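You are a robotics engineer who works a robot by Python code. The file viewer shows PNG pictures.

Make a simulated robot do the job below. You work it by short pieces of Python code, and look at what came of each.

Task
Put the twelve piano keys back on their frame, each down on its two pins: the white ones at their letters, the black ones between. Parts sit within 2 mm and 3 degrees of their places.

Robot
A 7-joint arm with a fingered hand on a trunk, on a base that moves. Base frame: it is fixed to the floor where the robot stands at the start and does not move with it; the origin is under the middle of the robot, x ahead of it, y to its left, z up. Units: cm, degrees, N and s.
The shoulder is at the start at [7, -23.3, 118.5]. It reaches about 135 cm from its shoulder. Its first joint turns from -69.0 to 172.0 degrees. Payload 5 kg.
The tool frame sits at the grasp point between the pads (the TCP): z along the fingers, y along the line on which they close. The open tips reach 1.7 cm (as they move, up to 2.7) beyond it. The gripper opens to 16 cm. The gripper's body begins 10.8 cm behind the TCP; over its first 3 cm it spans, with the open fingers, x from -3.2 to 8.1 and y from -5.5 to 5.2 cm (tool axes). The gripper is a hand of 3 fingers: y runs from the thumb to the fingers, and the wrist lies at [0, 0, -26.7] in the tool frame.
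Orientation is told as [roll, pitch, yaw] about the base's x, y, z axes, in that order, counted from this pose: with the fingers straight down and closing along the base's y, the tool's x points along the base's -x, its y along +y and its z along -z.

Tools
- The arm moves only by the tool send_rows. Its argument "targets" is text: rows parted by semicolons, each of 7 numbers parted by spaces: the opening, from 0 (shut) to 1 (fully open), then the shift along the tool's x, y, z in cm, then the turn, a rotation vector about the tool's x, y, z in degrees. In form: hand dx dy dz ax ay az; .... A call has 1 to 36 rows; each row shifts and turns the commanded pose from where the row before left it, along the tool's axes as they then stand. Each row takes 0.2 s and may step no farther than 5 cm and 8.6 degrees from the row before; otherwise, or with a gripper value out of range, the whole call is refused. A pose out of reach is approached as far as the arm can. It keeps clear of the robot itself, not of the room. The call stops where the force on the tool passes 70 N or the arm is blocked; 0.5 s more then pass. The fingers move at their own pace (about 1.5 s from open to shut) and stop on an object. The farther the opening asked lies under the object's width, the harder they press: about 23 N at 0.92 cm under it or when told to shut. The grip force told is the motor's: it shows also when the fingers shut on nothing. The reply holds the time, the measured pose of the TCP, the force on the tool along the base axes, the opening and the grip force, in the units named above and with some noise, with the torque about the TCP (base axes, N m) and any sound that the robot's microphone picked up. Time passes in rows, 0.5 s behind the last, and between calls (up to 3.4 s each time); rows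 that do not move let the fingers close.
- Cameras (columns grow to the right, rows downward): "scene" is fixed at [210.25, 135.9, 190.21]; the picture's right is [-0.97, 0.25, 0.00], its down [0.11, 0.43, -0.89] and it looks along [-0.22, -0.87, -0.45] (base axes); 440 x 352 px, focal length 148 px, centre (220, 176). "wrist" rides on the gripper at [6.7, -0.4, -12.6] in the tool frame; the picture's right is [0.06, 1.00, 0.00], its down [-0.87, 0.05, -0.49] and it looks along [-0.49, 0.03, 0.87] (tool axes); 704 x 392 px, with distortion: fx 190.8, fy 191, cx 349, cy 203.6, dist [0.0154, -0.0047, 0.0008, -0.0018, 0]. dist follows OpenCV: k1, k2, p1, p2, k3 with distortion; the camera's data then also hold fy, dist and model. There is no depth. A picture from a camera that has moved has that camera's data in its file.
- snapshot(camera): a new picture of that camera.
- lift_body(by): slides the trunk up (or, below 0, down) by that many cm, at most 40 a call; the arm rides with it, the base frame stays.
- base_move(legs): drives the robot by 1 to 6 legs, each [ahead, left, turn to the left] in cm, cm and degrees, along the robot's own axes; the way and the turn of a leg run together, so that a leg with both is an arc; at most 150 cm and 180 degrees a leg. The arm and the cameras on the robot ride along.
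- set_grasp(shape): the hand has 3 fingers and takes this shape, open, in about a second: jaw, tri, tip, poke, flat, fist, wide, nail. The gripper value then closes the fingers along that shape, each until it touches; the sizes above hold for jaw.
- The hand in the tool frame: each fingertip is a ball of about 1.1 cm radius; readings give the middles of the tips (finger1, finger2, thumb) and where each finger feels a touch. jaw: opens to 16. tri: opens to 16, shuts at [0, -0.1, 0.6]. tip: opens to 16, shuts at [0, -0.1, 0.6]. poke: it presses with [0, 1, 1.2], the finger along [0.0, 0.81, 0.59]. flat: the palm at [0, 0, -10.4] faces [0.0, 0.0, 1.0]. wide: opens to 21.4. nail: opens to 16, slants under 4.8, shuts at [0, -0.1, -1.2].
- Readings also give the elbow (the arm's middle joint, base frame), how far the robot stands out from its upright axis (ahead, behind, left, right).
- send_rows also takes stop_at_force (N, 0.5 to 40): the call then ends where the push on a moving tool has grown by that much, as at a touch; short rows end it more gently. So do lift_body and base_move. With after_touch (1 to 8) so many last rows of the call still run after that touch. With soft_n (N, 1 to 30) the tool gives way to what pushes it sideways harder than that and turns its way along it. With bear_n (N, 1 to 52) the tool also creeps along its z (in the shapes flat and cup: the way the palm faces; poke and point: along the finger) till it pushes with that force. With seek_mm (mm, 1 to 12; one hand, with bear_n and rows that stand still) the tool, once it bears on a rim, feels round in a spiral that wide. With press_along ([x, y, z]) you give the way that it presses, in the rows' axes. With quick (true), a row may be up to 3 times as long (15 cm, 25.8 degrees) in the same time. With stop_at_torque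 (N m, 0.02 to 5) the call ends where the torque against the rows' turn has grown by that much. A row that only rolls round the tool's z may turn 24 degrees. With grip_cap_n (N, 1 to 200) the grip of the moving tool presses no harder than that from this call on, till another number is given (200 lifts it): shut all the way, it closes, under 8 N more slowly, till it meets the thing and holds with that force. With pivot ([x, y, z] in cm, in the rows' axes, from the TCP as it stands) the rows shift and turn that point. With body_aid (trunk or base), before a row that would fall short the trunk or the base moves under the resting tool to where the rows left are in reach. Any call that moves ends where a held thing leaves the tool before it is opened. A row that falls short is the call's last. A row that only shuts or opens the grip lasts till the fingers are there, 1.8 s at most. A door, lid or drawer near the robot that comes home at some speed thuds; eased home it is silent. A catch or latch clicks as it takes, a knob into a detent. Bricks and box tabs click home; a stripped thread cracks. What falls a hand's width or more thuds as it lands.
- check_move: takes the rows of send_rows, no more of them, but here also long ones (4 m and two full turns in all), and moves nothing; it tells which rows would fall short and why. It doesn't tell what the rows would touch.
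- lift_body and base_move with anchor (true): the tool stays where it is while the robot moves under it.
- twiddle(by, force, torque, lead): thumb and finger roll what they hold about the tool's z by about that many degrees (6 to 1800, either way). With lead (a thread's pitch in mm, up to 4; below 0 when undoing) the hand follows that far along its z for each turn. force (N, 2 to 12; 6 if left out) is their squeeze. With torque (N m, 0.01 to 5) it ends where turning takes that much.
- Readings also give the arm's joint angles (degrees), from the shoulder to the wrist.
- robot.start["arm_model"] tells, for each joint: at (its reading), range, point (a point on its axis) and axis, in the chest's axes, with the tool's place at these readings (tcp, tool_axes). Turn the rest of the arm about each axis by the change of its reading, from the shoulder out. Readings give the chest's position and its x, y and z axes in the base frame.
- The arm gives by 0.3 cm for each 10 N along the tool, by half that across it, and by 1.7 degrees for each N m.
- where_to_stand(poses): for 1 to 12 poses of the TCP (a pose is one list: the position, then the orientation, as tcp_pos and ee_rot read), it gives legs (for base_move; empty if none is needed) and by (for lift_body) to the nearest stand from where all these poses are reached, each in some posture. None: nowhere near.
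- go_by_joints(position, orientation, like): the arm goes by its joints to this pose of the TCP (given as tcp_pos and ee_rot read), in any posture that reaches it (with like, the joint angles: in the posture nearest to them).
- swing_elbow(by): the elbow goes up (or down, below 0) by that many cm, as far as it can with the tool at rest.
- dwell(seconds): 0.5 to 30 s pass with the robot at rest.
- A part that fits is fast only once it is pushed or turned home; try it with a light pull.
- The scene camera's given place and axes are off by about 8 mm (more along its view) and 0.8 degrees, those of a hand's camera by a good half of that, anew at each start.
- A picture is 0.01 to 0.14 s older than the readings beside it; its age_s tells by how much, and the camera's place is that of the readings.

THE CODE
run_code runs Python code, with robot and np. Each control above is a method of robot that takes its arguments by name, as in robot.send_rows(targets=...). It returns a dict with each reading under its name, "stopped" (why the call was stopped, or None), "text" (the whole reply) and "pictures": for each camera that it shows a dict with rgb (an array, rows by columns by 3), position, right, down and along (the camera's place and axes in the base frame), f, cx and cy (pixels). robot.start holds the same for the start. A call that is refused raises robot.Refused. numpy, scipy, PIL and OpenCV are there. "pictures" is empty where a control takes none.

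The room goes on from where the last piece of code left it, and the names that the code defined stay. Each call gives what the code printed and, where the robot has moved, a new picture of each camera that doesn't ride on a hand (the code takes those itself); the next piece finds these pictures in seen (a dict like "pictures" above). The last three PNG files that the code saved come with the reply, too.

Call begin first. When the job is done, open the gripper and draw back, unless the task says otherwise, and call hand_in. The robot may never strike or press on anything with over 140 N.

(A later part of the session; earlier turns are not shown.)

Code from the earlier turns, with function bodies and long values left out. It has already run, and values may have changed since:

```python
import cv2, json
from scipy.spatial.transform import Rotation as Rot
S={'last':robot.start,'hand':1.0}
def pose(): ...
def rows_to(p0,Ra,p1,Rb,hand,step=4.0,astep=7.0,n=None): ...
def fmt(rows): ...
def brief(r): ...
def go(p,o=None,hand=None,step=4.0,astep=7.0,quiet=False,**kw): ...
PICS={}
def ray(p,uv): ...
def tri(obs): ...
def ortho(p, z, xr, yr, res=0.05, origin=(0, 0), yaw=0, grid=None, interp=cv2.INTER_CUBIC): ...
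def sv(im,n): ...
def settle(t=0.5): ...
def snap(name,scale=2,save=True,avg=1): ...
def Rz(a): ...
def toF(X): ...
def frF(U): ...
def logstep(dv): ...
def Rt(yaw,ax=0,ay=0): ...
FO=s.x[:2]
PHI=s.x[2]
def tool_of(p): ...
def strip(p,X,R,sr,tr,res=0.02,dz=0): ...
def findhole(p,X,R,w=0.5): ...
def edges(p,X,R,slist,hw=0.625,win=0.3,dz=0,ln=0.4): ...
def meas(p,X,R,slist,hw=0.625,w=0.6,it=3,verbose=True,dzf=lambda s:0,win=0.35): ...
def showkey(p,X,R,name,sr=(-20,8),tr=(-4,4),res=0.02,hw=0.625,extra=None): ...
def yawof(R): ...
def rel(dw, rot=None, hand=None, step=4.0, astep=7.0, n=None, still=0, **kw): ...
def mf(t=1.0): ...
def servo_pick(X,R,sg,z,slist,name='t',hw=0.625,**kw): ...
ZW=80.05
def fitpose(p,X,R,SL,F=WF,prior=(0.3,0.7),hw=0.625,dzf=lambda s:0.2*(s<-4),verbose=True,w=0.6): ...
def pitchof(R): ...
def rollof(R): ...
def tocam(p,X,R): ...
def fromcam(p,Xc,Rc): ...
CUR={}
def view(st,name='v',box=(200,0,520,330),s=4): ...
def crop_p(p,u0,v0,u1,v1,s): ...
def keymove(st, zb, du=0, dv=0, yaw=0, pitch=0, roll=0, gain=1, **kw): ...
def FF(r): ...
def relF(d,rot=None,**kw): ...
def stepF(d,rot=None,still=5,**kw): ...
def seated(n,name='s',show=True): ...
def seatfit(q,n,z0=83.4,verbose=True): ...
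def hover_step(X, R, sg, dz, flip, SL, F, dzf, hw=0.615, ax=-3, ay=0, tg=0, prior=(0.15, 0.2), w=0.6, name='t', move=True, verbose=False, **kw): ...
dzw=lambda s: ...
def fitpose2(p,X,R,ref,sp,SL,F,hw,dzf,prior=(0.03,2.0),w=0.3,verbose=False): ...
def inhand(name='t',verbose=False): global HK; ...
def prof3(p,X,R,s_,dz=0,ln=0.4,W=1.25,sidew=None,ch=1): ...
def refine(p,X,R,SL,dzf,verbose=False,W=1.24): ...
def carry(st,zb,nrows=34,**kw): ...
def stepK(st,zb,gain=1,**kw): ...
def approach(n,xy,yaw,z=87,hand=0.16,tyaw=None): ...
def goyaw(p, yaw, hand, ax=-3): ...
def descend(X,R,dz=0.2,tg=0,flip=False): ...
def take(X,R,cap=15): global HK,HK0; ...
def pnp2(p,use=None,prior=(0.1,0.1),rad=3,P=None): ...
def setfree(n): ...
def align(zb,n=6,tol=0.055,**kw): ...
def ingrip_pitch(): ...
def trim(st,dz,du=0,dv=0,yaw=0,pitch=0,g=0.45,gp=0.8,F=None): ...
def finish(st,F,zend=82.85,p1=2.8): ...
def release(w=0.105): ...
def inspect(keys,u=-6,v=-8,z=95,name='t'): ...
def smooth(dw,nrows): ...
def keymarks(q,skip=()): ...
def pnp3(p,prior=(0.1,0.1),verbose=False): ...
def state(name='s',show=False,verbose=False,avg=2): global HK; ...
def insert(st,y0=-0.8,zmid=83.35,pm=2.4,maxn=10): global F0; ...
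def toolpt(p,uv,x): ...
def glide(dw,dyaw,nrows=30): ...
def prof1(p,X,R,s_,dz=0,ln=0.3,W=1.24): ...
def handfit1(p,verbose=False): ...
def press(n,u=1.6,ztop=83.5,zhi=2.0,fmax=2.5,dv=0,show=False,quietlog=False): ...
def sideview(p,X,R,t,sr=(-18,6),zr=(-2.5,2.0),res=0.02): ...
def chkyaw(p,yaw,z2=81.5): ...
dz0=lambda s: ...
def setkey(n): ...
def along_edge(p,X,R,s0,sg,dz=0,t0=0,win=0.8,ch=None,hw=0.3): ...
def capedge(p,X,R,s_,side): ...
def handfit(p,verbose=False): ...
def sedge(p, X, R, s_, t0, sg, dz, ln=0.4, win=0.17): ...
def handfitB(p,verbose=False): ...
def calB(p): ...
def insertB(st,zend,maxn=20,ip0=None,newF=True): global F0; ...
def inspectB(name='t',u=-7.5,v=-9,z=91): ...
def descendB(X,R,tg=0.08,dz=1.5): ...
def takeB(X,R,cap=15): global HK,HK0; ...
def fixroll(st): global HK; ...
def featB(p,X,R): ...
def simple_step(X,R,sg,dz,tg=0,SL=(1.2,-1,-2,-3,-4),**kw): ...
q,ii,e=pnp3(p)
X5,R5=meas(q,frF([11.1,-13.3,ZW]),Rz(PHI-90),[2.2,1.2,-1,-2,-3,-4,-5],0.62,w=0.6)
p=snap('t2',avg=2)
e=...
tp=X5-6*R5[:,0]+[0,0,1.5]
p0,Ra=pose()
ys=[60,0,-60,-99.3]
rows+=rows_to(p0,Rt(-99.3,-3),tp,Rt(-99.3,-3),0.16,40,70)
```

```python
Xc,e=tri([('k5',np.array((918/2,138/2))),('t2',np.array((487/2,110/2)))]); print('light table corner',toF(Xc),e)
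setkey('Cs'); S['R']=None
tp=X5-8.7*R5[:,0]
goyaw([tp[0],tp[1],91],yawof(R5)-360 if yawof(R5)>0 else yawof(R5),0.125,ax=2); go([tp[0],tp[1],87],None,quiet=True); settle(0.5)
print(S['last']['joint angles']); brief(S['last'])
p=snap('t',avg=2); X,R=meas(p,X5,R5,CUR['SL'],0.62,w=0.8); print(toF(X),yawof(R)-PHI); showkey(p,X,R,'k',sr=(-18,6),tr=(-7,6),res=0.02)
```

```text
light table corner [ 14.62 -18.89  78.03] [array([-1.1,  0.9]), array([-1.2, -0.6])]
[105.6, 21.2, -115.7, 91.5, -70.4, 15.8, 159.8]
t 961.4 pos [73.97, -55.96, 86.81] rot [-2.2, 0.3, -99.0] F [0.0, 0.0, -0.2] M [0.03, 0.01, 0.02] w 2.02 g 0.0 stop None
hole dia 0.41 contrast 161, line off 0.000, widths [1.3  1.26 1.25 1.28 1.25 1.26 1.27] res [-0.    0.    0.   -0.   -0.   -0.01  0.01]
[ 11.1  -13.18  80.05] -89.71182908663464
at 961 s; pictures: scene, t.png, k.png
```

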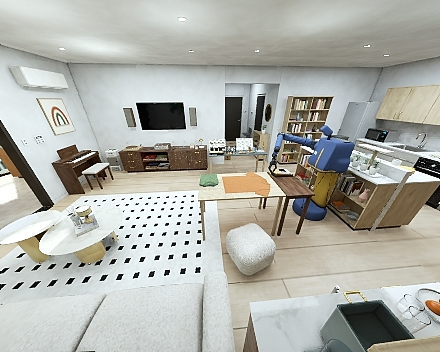

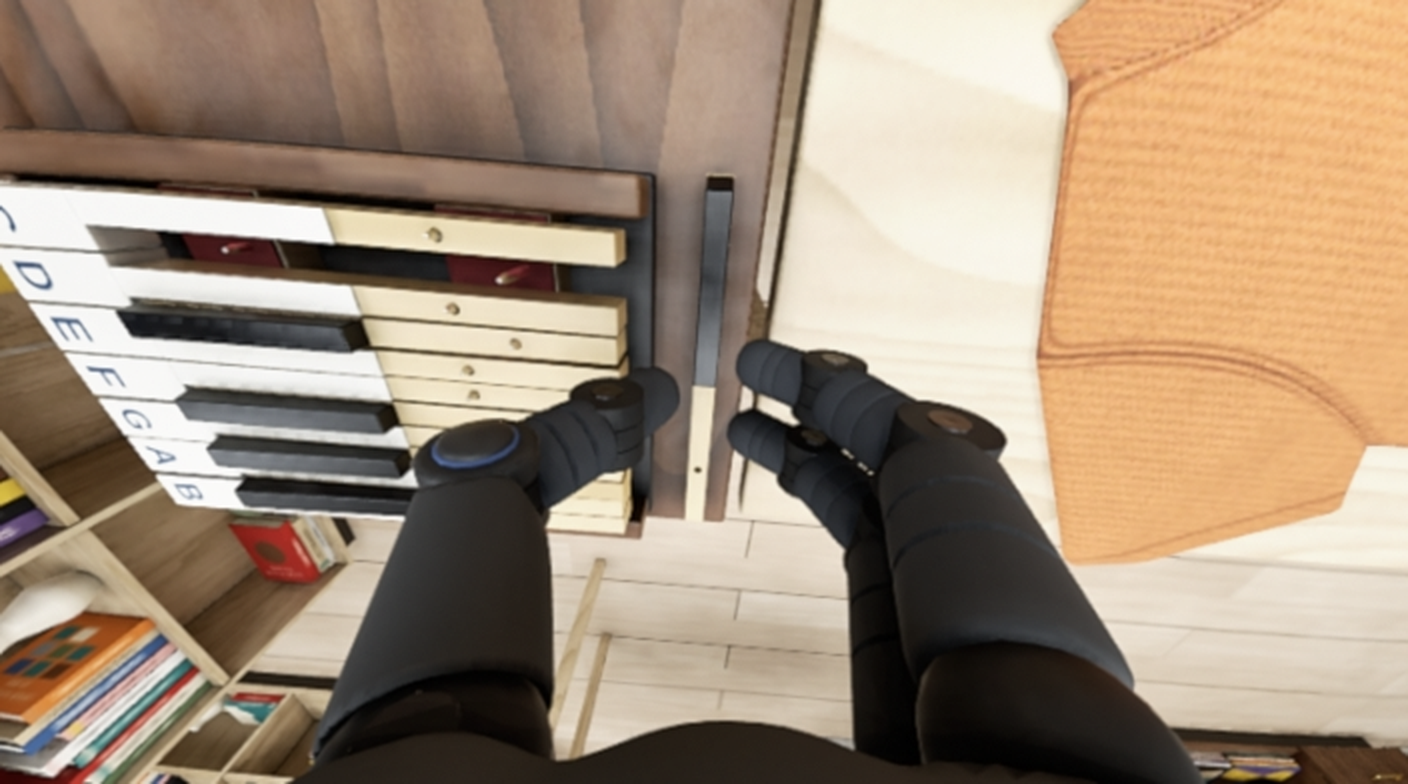

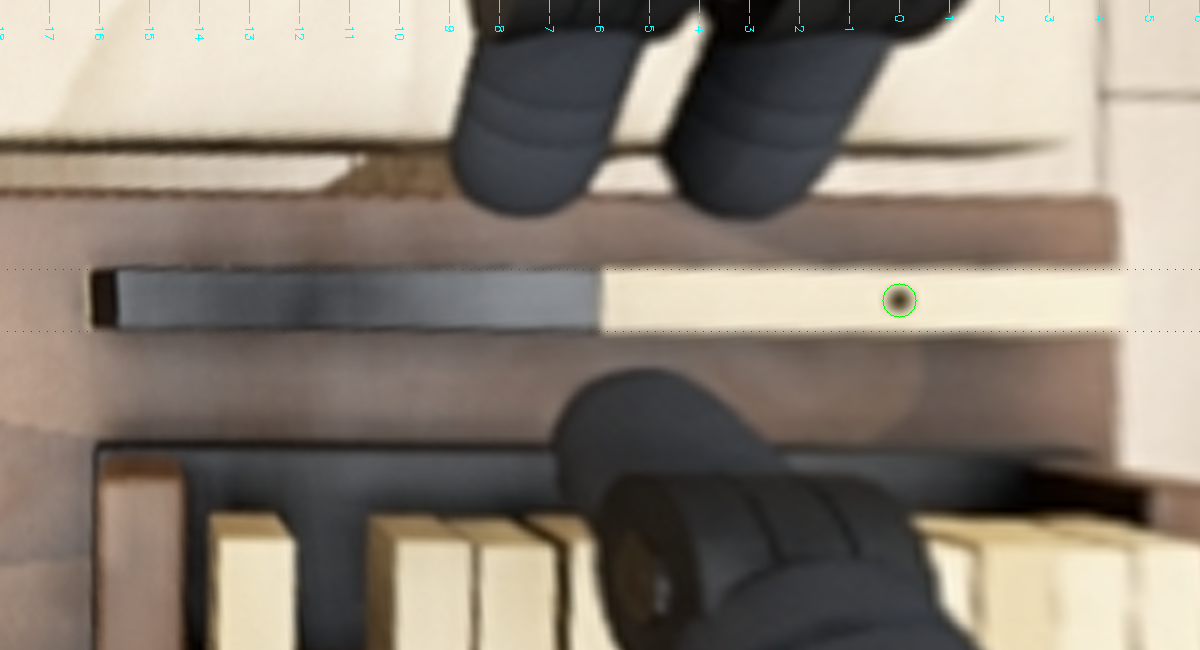

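```python
def stepA(X,R,dz,tg=0.18,ax=2,sg=-8.7,move=True,**kw):
    p=snap('t',save=False,avg=2); X,R=meas(p,np.r_[X[:2],ZW],Rz(yawof(R)),CUR['SL'],0.62,w=0.5,verbose=False); t,Rc=tool_of(p); S['R']=Rc
    tgt=X+sg*R[:,0]+tg*R[:,1]+[0,0,dz]; rv=np.degrees(Rot.from_matrix(Rt(yawof(R),ax)@Rc.T).as_rotvec()); print(toF(X),'%.2f'%(yawof(R)-PHI),'move',(tgt-t)@R,rv,end=' ')
    if move:
        r=rel(tgt-t,rv,still=4,**kw); print(FF(r),r['stopped'],r.get('touch'))
    return X,R
print(FF(settle(1)))
X,R=stepA(X,R,4.6,step=1)
X,R=stepA(X,R,3.6,step=0.4,stop_at_force=3)
X,R=stepA(X,R,3.0,step=0.3,stop_at_force=3)
X,R=stepA(X,R,3.0,move=False)
p=snap('t',avg=2)
```

```text
[-0.23  0.08 -0.04]
[ 11.1  -13.17  80.05] -89.70 move [-0.33  0.18 -2.27] [-0.28 -0.29 -0.09] [-0.1  -0.11  0.07] None None
[ 11.08 -13.04  80.05] -89.75 move [-0.18  0.04 -0.97] [-0.14  0.09 -0.2 ] [ 0.03  0.02 -0.46] None None
[ 11.21 -13.09  80.05] -89.74 move [ 0.13  0.06 -0.77] [0.29 0.01 0.34] [0.1  0.21 0.06] None None
[ 11.14 -13.23  80.05] -89.80 move [-0.04 -0.06  0.01] [ 0.18 -0.18 -0.23]
at 967 s; pictures: scene, t.png
```

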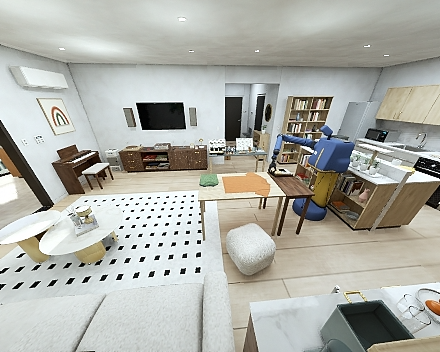

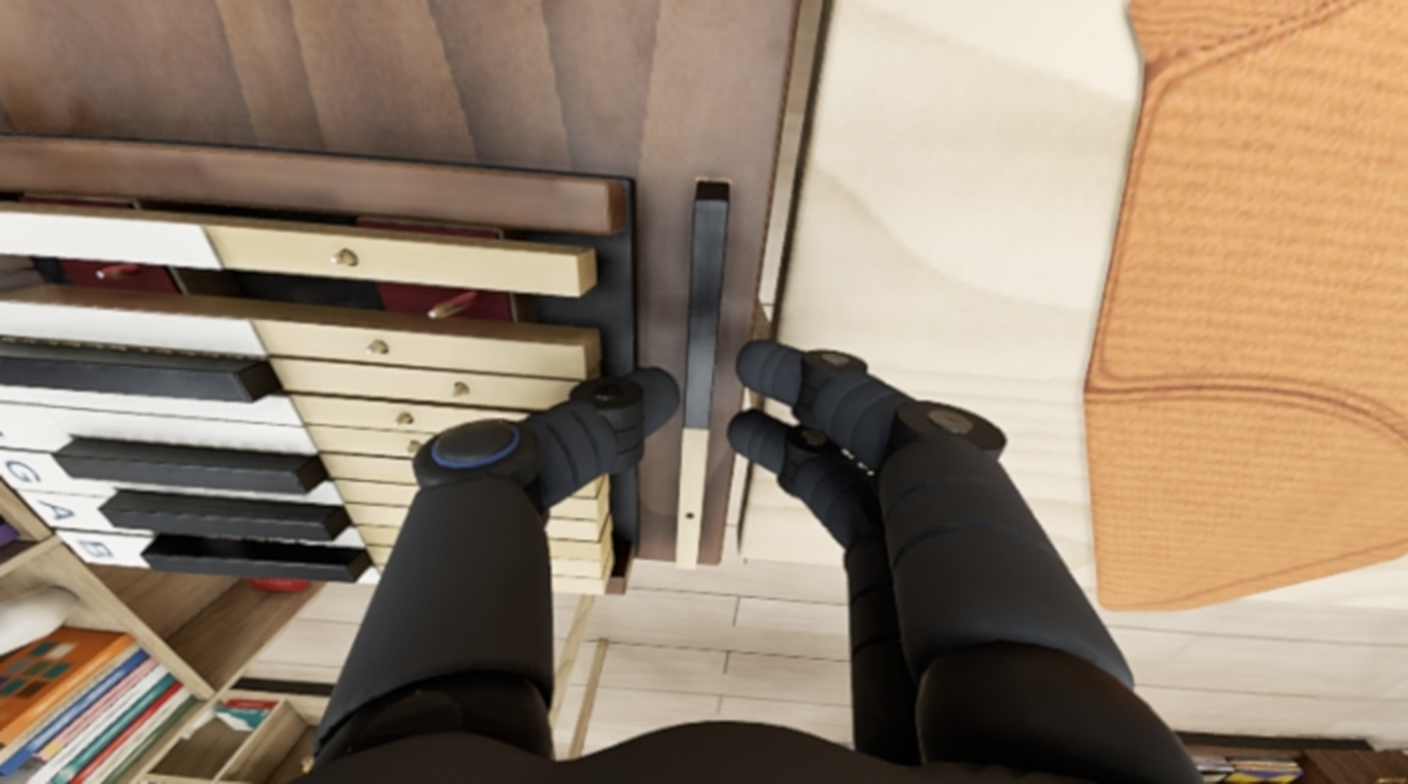

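```python
t,Rc=tool_of(p)
def intool(uv,x):
    d=Rc.T@ray(p,np.array(uv)/2)[0]; o=Rc.T@(p['position']-t); return o+d*(x-o[0])/d[0]
for x in (1.0,1.2,1.4):
    print(x,'knuckle',intool((603,393),x),'big',intool((476,445),x),'| f knuckle',intool((829,361),x+1.5),'f big',intool((950,420),x+1.5))
print('knuckle cap edges',intool((569,393),1.2),intool((640,393),1.2))
print('key ends corner in tool',Rc.T@(frF([7,-4.4,83.5])-t), S['last']['fingertips'])
im=cv2.resize(p['rgb'][150:290,190:400],None,fx=6,fy=6,interpolation=cv2.INTER_CUBIC); sv(im,'z')
```

```text
1.0 knuckle [ 1.   -3.44 -1.24] big [ 1.   -5.99 -4.51] | f knuckle [ 2.5   4.04 -0.94] f big [ 2.5   6.02 -4.51]
1.2 knuckle [ 1.2  -3.34 -1.62] big [ 1.2  -5.81 -4.78] | f knuckle [ 2.7   3.83 -1.46] f big [ 2.7   5.73 -4.88]
1.4 knuckle [ 1.4  -3.25 -2.  ] big [ 1.4  -5.63 -5.06] | f knuckle [ 2.9   3.63 -1.98] f big [ 2.9   5.44 -5.24]
knuckle cap edges [ 1.2  -4.4  -1.75] [ 1.2  -2.16 -1.48]
key ends corner in tool [ 0.19 -4.36 -0.29] [[1.46, 2.13, 0.59], [-1.51, 1.99, 0.59], [0.04, -2.25, 0.49]]
at 967 s; pictures: z.png
```

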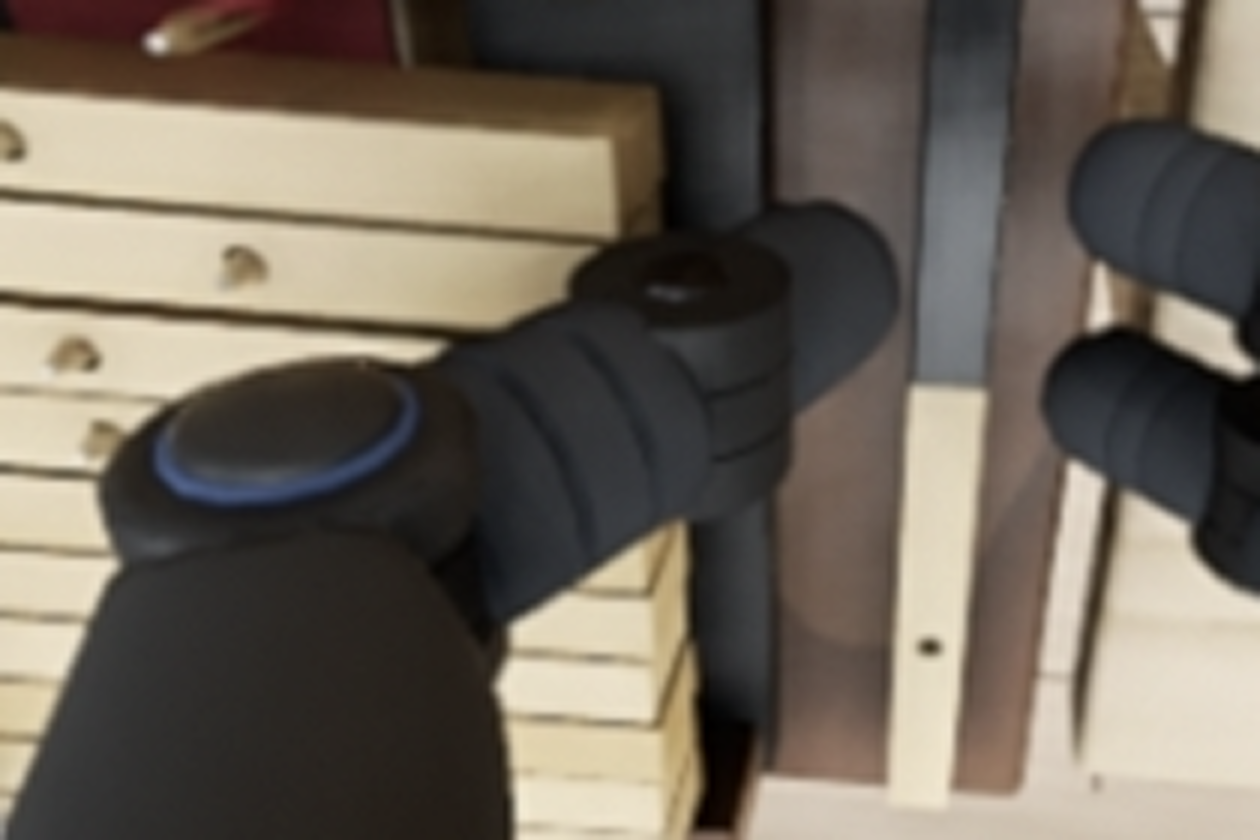

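```python
r=rel([0,0,3],step=1); S['R']=None
p0,_=pose(); go([p0[0],p0[1],92],None,quiet=True)
goyaw(frF([11.1,-12.5,92]),PHI+180,0.7,ax=0)
go(frF([11.1,-12.8,88]),Rt(PHI+180,17),hand=0.7); r=settle(1.0); print(r['fingertips'],r['joint angles'])
p=snap('t',avg=2); X,R=meas(p,X5,R5,CUR['SL'],0.62,w=0.8); print(toF(X),yawof(R)-PHI); showkey(p,X,R,'k',sr=(-18,8),tr=(-7,6),res=0.02)
t,Rc=tool_of(p); print([toF(t+Rc@np.array(f)) for f in r['fingertips']])
```

```text
t 978.9 pos [72.83, -64.05, 88.22] rot [-16.5, -0.3, 170.2] F [0.1, 0.2, -1.0] M [0.02, -0.05, -0.01] w 10.91 g 0.1 stop None
[[1.42, 6.68, 0.6], [-1.52, 6.59, 0.59], [0.05, -6.81, 0.53]] [110.2, 36.2, -122.6, 98.8, -52.1, 20.2, -113.7]
hole dia 0.39 contrast 170, line off -0.009, widths [1.25 1.27 1.27 1.27 1.26 1.25 1.26] res [-0.   -0.    0.    0.01  0.    0.   -0.01]
[ 11.17 -13.4   80.05] -89.75341869210442
[array([ 12.42, -19.23,  85.55]), array([  9.49, -19.12,  85.6 ]), array([11.17, -6.31, 89.47])]
at 980 s; pictures: scene, t.png, k.png
```

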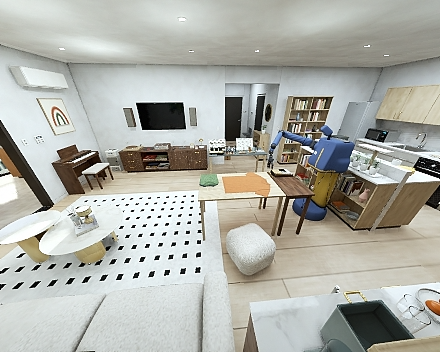

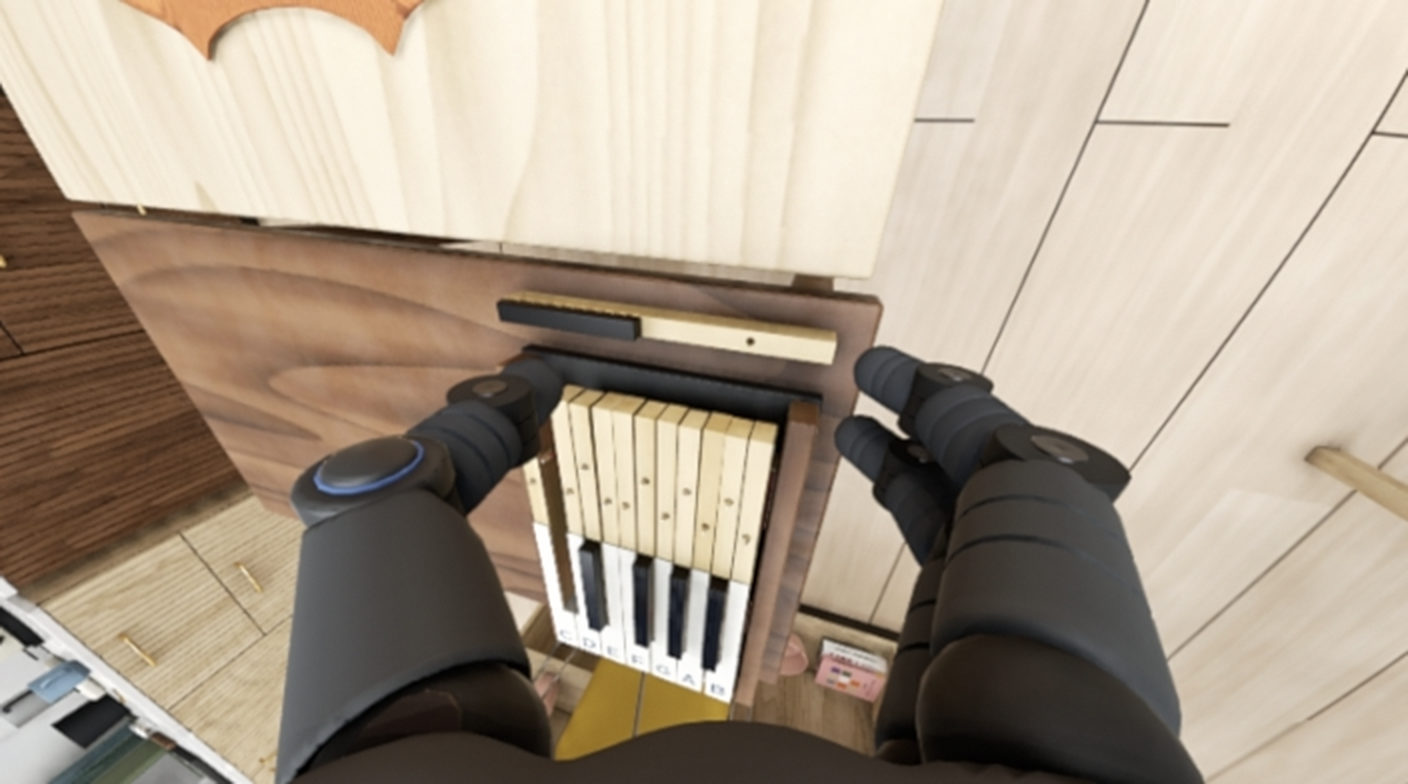

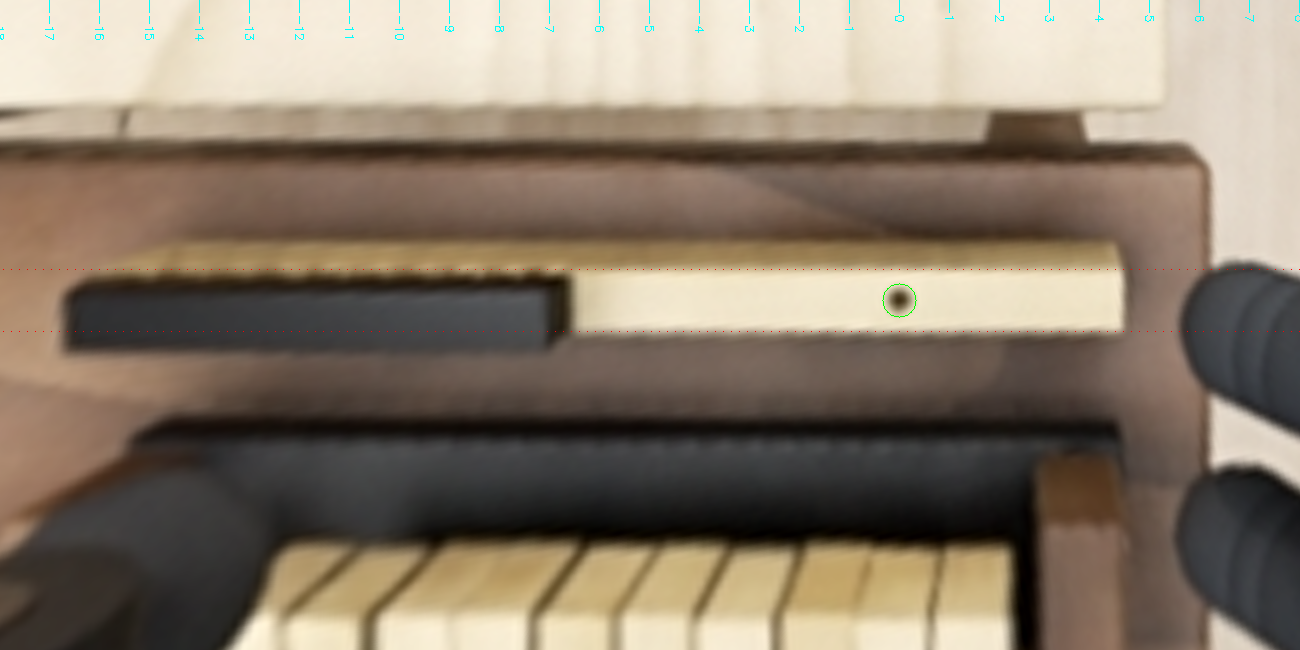

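```python
FM=np.array([-0.02,6.65,0.6])
def pushmeas(X,R,w=0.6):
    p=snap('t',save=False,avg=2); X,R=meas(p,np.r_[X[:2],ZW],Rz(yawof(R)),CUR['SL'],0.62,w=w,verbose=False); t,Rc=tool_of(p); S['R']=Rc
    f=t+Rc@FM; print('key',toF(X),'%.2f'%(yawof(R)-PHI+90),'fingers in key',(f-X)@R,'z %.2f'%f[2],end=' '); return X,R,f,Rc
def pushpos(X,R,s,z,**kw):
    X,R,f,Rc=pushmeas(X,R); tgt=X+s*R[:,0]; tgt[2]=z
    r=rel(tgt-f,still=4,**kw); print(FF(r),r['stopped'],r.get('touch')); return X,R
X,R=pushpos(X,R,6.2,82.5,step=1)
X,R=pushpos(X,R,6.1,80.8,step=0.5,stop_at_force=3)
X,R=pushpos(X,R,6.0,79.6,step=0.3,stop_at_force=3)
X,R=pushpos(X,R,5.7,79.6,step=0.3)
X,R,f,Rc=pushmeas(X,R); p=snap('t')
```

```text
key [ 11.17 -13.4   80.05] 0.24 fingers in key [ 5.79 -0.21  5.51] z 85.56 [ 0.06 -0.27  0.11] None None
key [ 11.18 -13.29  80.05] 0.20 fingers in key [6.22 0.15 2.53] z 82.58 [-0.15  0.13 -0.1 ] None None
key [ 11.04 -13.28  80.05] 0.22 fingers in key [ 6.23 -0.08  0.63] z 80.68 [-0.27  0.18 -0.37] None None
key [ 11.15 -13.3   80.05] 0.25 fingers in key [ 5.92 -0.03 -0.55] z 79.50 [-0.43  0.33 -0.14] None None
key [ 11.31 -13.4   80.05] 0.23 fingers in key [ 5.72  0.12 -0.34] z 79.71
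at 986 s; pictures: scene, t.png
```

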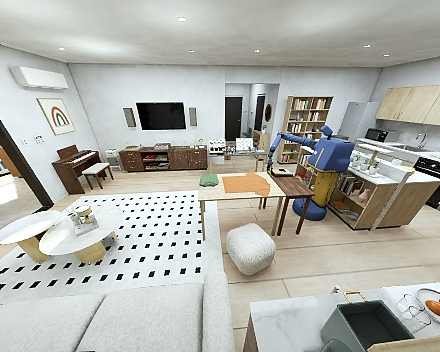

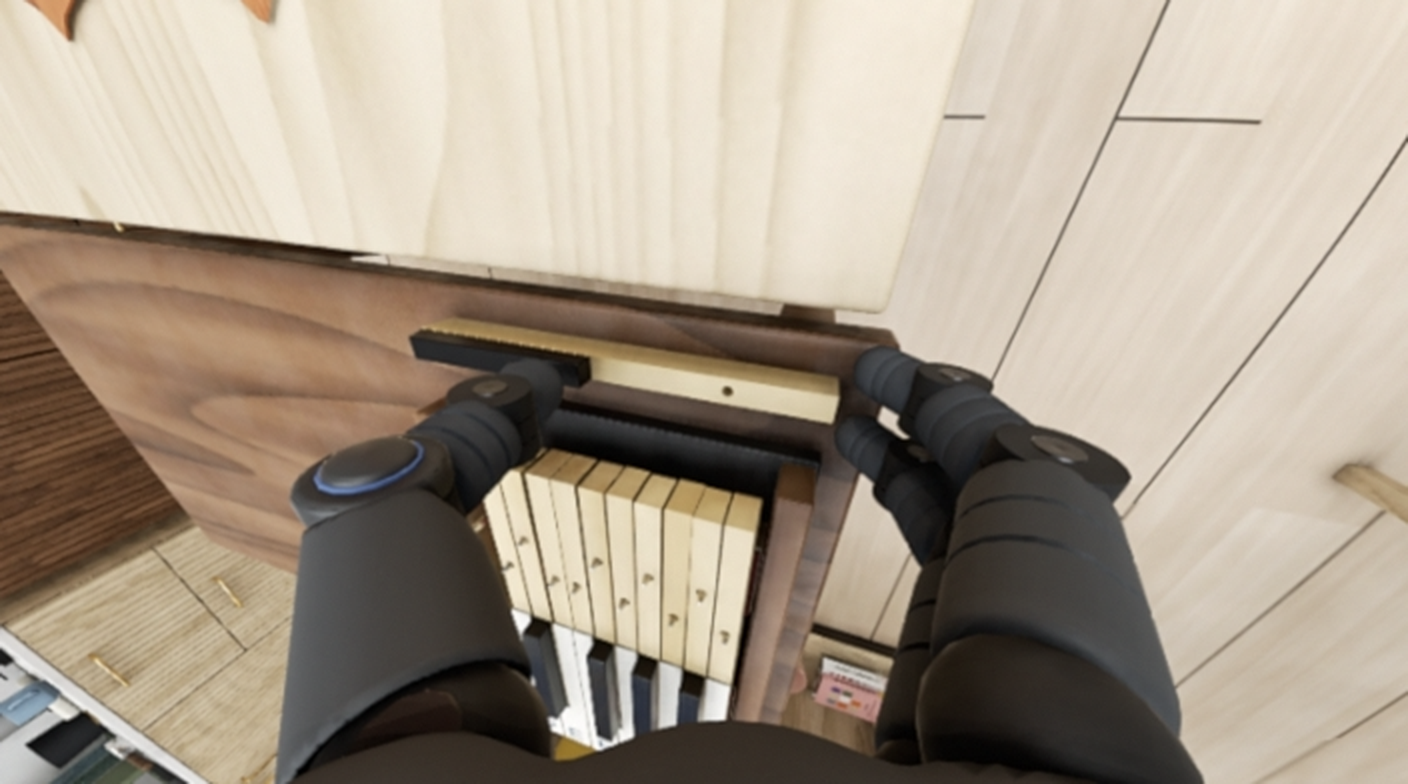

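```python
def pushstep(X,R,d,et=0.3):
    X,R,f,Rc=pushmeas(X,R,w=0.7); e=np.radians(yawof(R)-PHI+90); s=((f-X)@R)[0]
    du=-d*np.sin(e)+np.clip(-13*(e-np.radians(et))*0.5,-0.2,0.2)
    if s>5.5: du=-((f-X)@R)[1]*0.7
    r=rel(Rz(PHI)@[du,d,0.6*(79.6-f[2])],step=0.3,still=3,stop_at_force=3); print('du %.2f'%du,FF(r),r['stopped'],r.get('touch'))
    return X-(d-max(s-5.2,0))*R[:,0],R,r
for d in (1.2,1.5,2):
    X,R,r=pushstep(X,R,d)
    if r['stopped']: break
X,R,f,Rc=pushmeas(X,R); p=snap('t')
```

```text
key [ 11.31 -13.4   80.05] 0.24 fingers in key [ 5.72  0.12 -0.34] z 79.71 du -0.09 [-0.03 -0.25 -0.04] None None
key [ 11.18 -12.76  80.05] 0.78 fingers in key [ 4.9  -0.13 -0.46] z 79.59 du -0.07 [-0.09 -0.13  0.33] None None
key [ 11.08 -11.37  80.05] 0.53 fingers in key [ 4.89 -0.13 -0.48] z 79.57 du -0.04 [ 0.37  0.14 -0.2 ] None None
key [11.18 -9.19 80.05] 0.50 fingers in key [ 4.9  -0.14 -0.38] z 79.67
at 992 s; pictures: scene, t.png
```

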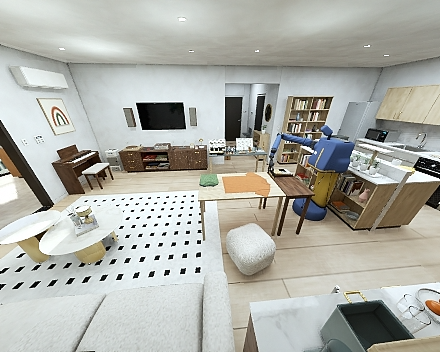

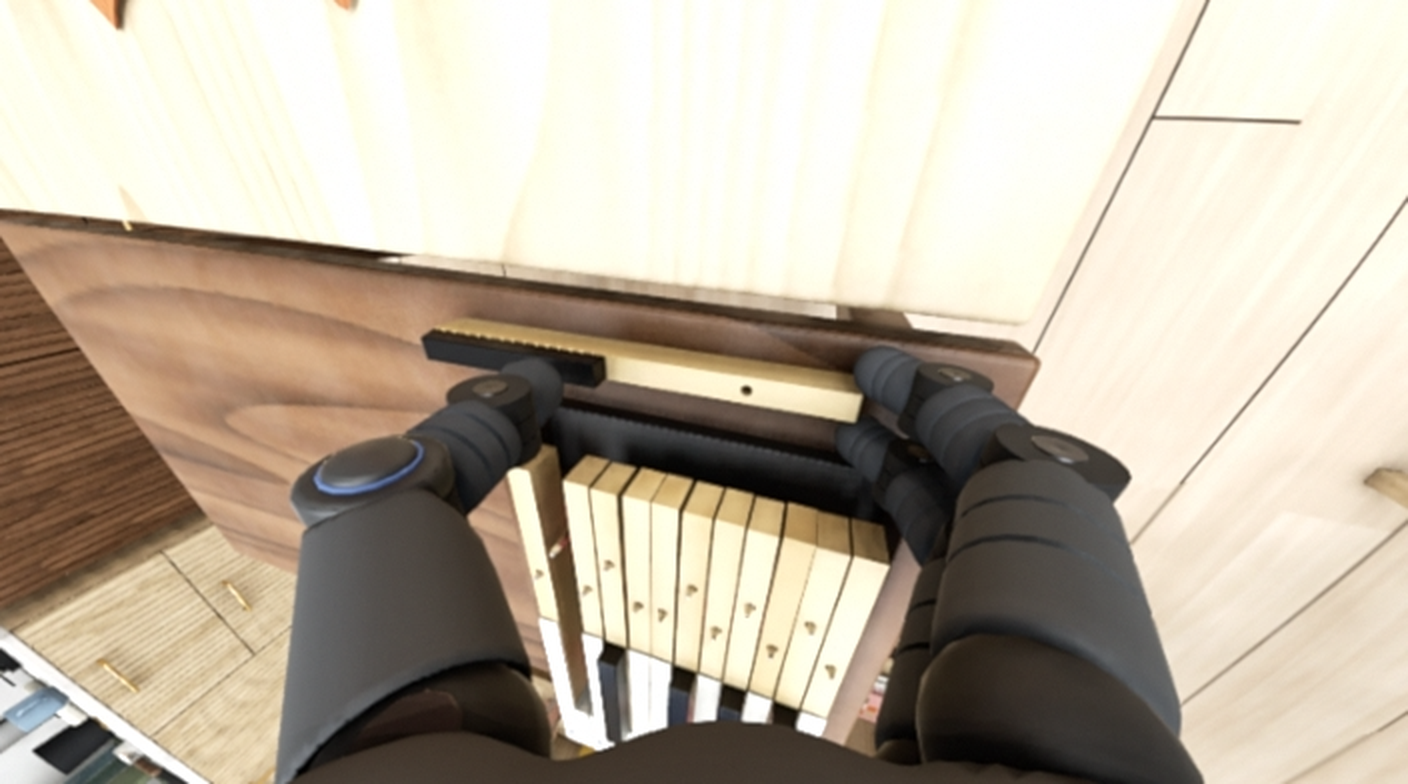

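```python
for d in (2,2.3,2.3,2.4):
    X,R,r=pushstep(X,R,d,et=0.5)
    if r['stopped']: break
X,R,f,Rc=pushmeas(X,R); print()
r=rel(Rz(PHI)@[0,-1.0,0],step=0.3,still=2); X,R,f,Rc=pushmeas(X,R); print()
r=rel([0,0,8],step=1.5,still=2); X,R,f,Rc=pushmeas(X,R); p=snap('t'); XK=X.copy(); RK=R.copy()
```

```text
key [11.18 -9.19 80.05] 0.48 fingers in key [ 4.9  -0.14 -0.38] z 79.67 du -0.02 [-0.37  0.04  0.24] None None
key [11.19 -7.4  80.05] 0.79 fingers in key [ 4.86 -0.15 -0.55] z 79.50 du -0.07 [0.22 0.09 0.07] None None
key [11.04 -4.87 80.05] 0.45 fingers in key [ 4.9  -0.1  -0.43] z 79.62 du -0.01 [ 0.07 -0.37 -0.23] None None
key [11.04 -2.6  80.05] 0.50 fingers in key [ 4.87 -0.14 -0.46] z 79.59 du -0.02 [-0.13 -0.27 -0.22] None None
key [10.92 -0.3  80.05] 0.09 fingers in key [ 4.88 -0.1  -0.41] z 79.64 
key [10.97 -0.34 80.05] 0.22 fingers in key [ 5.84 -0.16 -0.46] z 79.59 
key [10.96 -0.29 80.05] 0.43 fingers in key [ 5.86 -0.02  7.53] z 87.58
at 1005 s; pictures: scene, t.png
```

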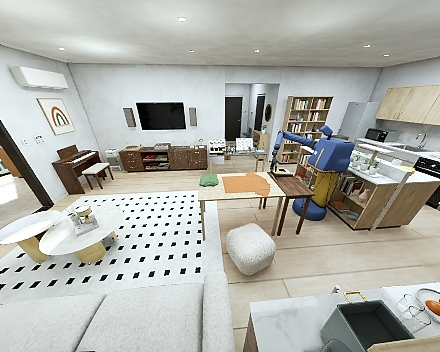

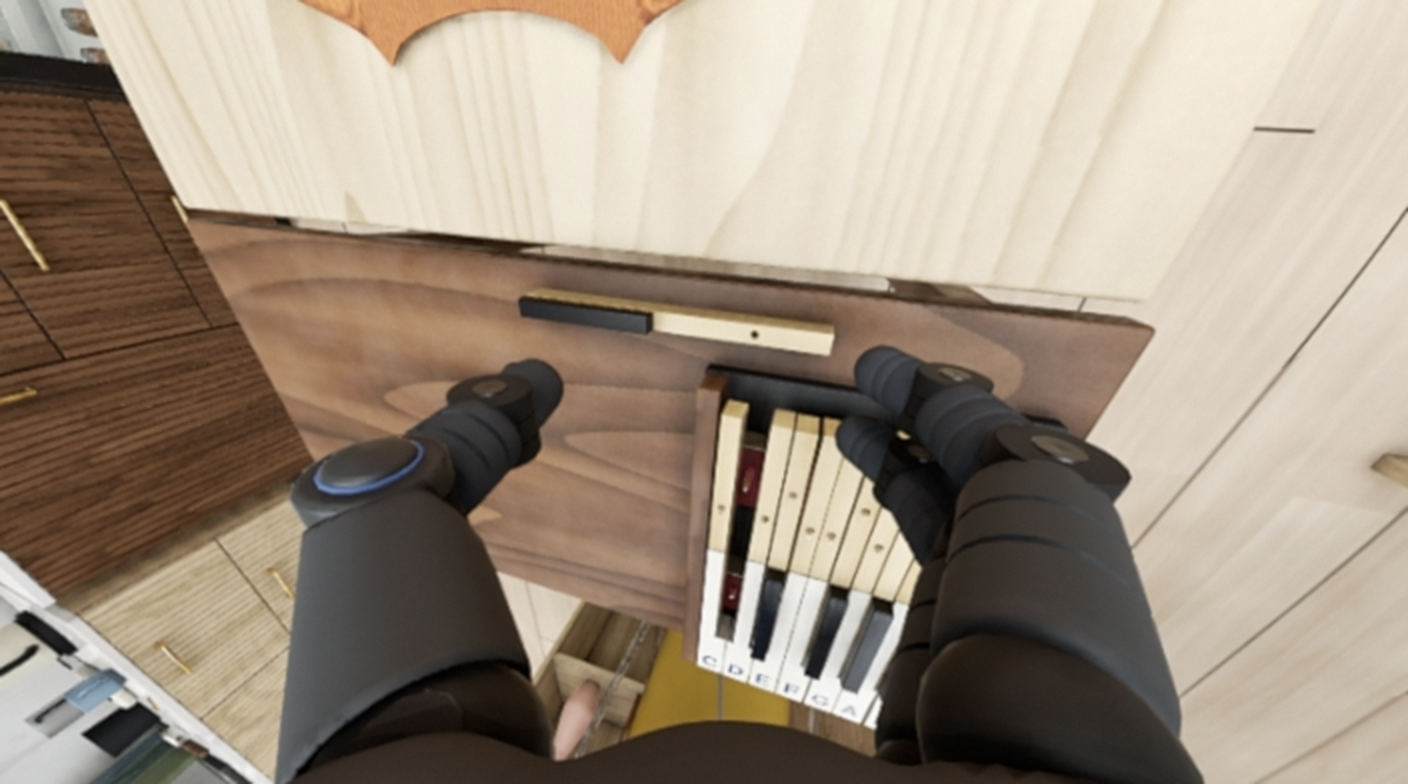

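```python
ky=yawof(RK); ky=ky-360 if ky>0 else ky; print(ky)
X,R=approach('Cs',XK[:2],ky,tyaw=ky+180,z=86); setfree('Cs'); print(S['last']['joint angles'],CUR['free'],toF(X))
p=snap('t')
```

```text
-98.9807133051247
[ 74.61 -51.48  80.05] -99.28474353573546
[105.1, 9.2, -115.7, 84.7, -68.7, 19.4, -14.7] [] [10.99 -0.23 80.05]
at 1009 s; pictures: scene, k.png, t.png
```

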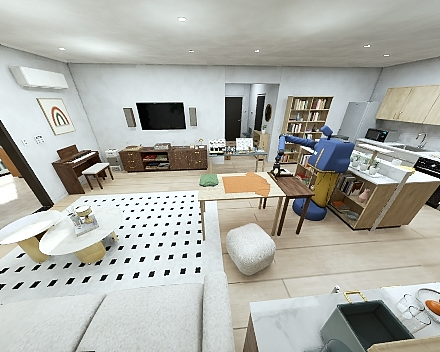

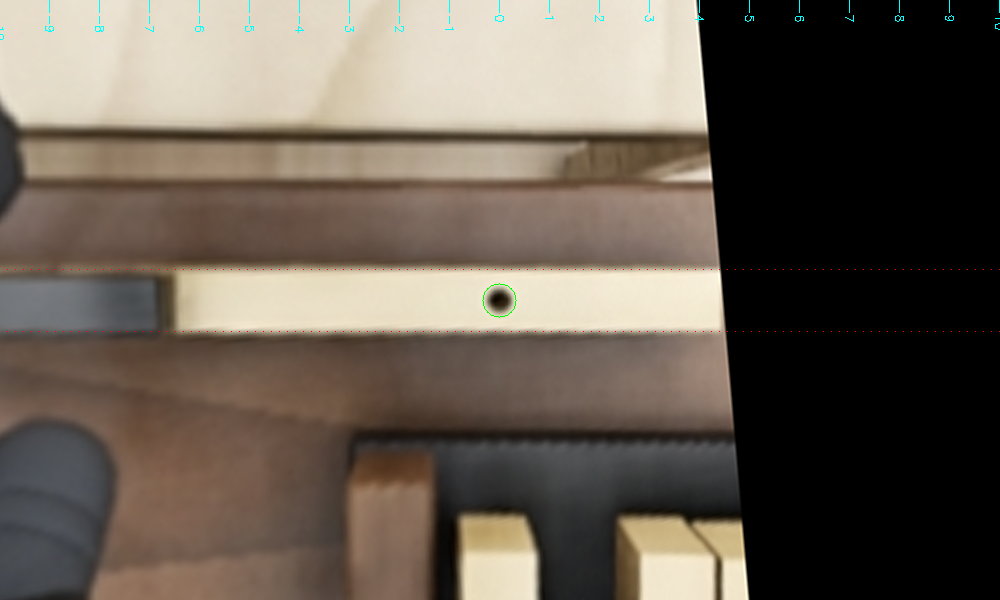

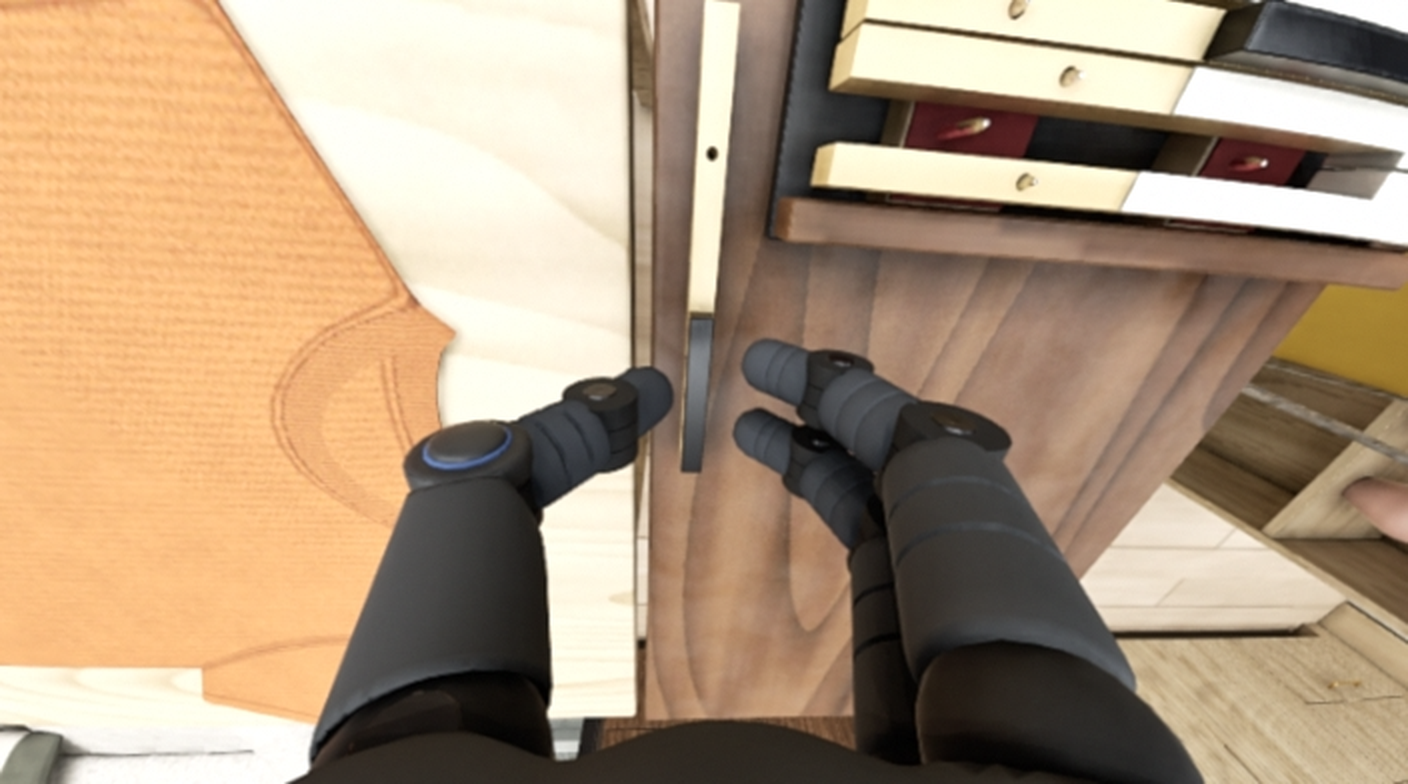

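```python
X,R=descendB(X,R,dz=1.55); st=takeB(X,R,cap=18)
```

```text
key [ 74.6  -51.49  79.96] yaw -99.27 pitch 0.03 move(key axes) [-0.18 -0.   -1.92] turn [-0.06  0.18 -0.5 ]
key [ 74.48 -51.37  80.01] yaw -99.19 pitch 0.02 move(key axes) [ 0.16 -0.03 -0.61] turn [-0.31  0.12 -0.03]
key [ 74.51 -51.51  79.99] yaw -99.17 pitch 0.02 move(key axes) [-0.01 -0.   -1.89] turn [ 0.19  0.04 -0.03]
key [ 74.51 -51.45  80.16] yaw -99.18 pitch -0.04 move(key axes) [-0.02  0.09 -0.06] turn [ 0.16 -0.09 -0.02]
hole dia 0.44 contrast 224, line off 0.009, widths [1.27 1.26 1.27 1.28 1.27 1.28 1.28] res [ 0.  0. -0. -0. -0.  0.  0.]
along [0.0, np.float64(-15.55)] res [-0.02  0.07  0.44 -0.13]
key [ 74.57 -51.46  80.12] yaw -99.21 pitch -0.03 move(key axes) [0.03 0.08 0.02] turn [-0.38  0.03 -0.03]
t 1014.5 pos [75.89, -42.86, 81.53] rot [3.0, -0.4, 80.8] F [0.3, -0.4, 0.1] M [0.01, 0.0, 0.02] w 2.39 g 0.0 stop None
None
ft0 [ 0.   -0.   -0.    0.03  0.02  0.03 -0.03 -0.03 -0.03]
t 1016.6 hole in tool [ 8.78 -0.08  1.56] yaw 0.19 pitch -0.67 w 0.75 [[1.55, 0.5, 0.59], [-1.48, 0.45, 0.51], [0.01, -0.76, 0.53]]
ft [ 0.   -0.   -0.05  0.03   nan   nan -0.01 -0.   -0.  ]
t 1018.3 hole in tool [ 8.78 -0.08  1.56] yaw 0.21 pitch -0.75 w 0.75 [[1.43, 0.45, 0.59], [-1.45, 0.6, 0.56], [0.04, -0.66, 0.55]]
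t 1018.3 pos [75.92, -42.63, 82.91] rot [3.0, -0.4, 80.8] F [0.4, 0.3, -0.4] M [0.03, -0.02, 0.0] w 0.75 g 17.9 stop None
at 1018 s; pictures: scene
```

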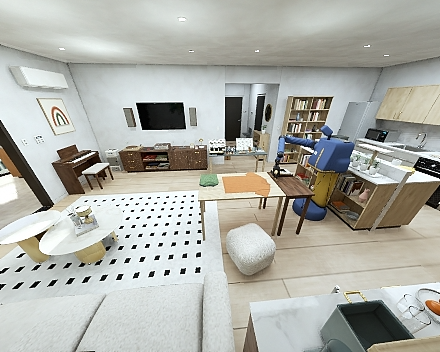

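```python
smooth([0,0,7.5],10); st=inhand()
smooth(Rz(PHI)@[-12,14,0],14); st=inhand(); st=fixroll(st)
carry(st,86.9); settle(0.5); st=state(); keymove(st,85.4,pitch=-1.5,step=0.3); st=state(verbose=True); view(st); q,ii,e=pnp3(snap('t',save=False,avg=2),verbose=True)
```

```text
t 1020.8 hole in tool [ 8.77 -0.03  1.75] yaw 359.86 pitch -1.90 w 0.73 [[1.55, 0.47, 0.6], [-1.42, 0.54, 0.5], [0.0, -0.74, 0.49]]
t 1024.1 hole in tool [ 8.76 -0.03  1.74] yaw 359.83 pitch -1.83 w 0.73 [[1.5, 0.51, 0.56], [-1.52, 0.52, 0.51], [0.0, -0.65, 0.49]]
refine [ 0.02  0.01  0.01  0.01  0.01  0.01 -0.  ] a 0.012 dyaw 0.10 droll 0.94 [0.67 0.73 0.3  0.34 0.32 0.31 0.51]
wood yaw vs cap yaw 0.09524026144904951 roll 0.9205134322289535
ft0 [ 0.   -0.01 -0.08   nan   nan   nan  0.01  0.    0.  ]
t 1024.1 hole in tool [ 8.76 -0.03  1.76] yaw 359.89 pitch -1.90 w 0.73 [[1.5, 0.51, 0.56], [-1.52, 0.52, 0.51], [0.0, -0.65, 0.49]]
t 1031.4 pos [57.22, -49.75, 90.71] rot [4.3, 1.5, 170.5] F [0.0, -0.7, 0.1] M [-0.02, 0.0, 0.01] w 0.68 g 18.1 stop None
hole [-0.2   0.04 86.97] front [-0.09 86.97] y 0.58 p -0.00 r -0.29 | marks 0 7 0.2 | grip [ 0.07 -0.27] [1.82 0.56]
ft [ 0.   -0.01 -0.    0.04  0.04  0.04 -0.01 -0.02 -0.02]
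hole [ 0.02  0.16 85.47] front [ 0.14 85.68] y 0.07 p -0.97 r -0.21 | marks 0 10 0.4 | grip [ 0.07 -0.25] [1.7  0.51]
d [ 0.   -0.03 -0.04 -0.    0.    0.02] pins [] [] [('F', 0, 0.02), ('E', 1, 0.01), ('E', 1, -0.01), ('E', 1, -0.03), ('E', 0, -0.02), ('D', 0, -0.01), ('C', 1, 0.02), ('C', 1, 0.01), ('C', 1, 0.0), ('C', 0, 0.01)]
at 1034 s; pictures: scene, v.png
```

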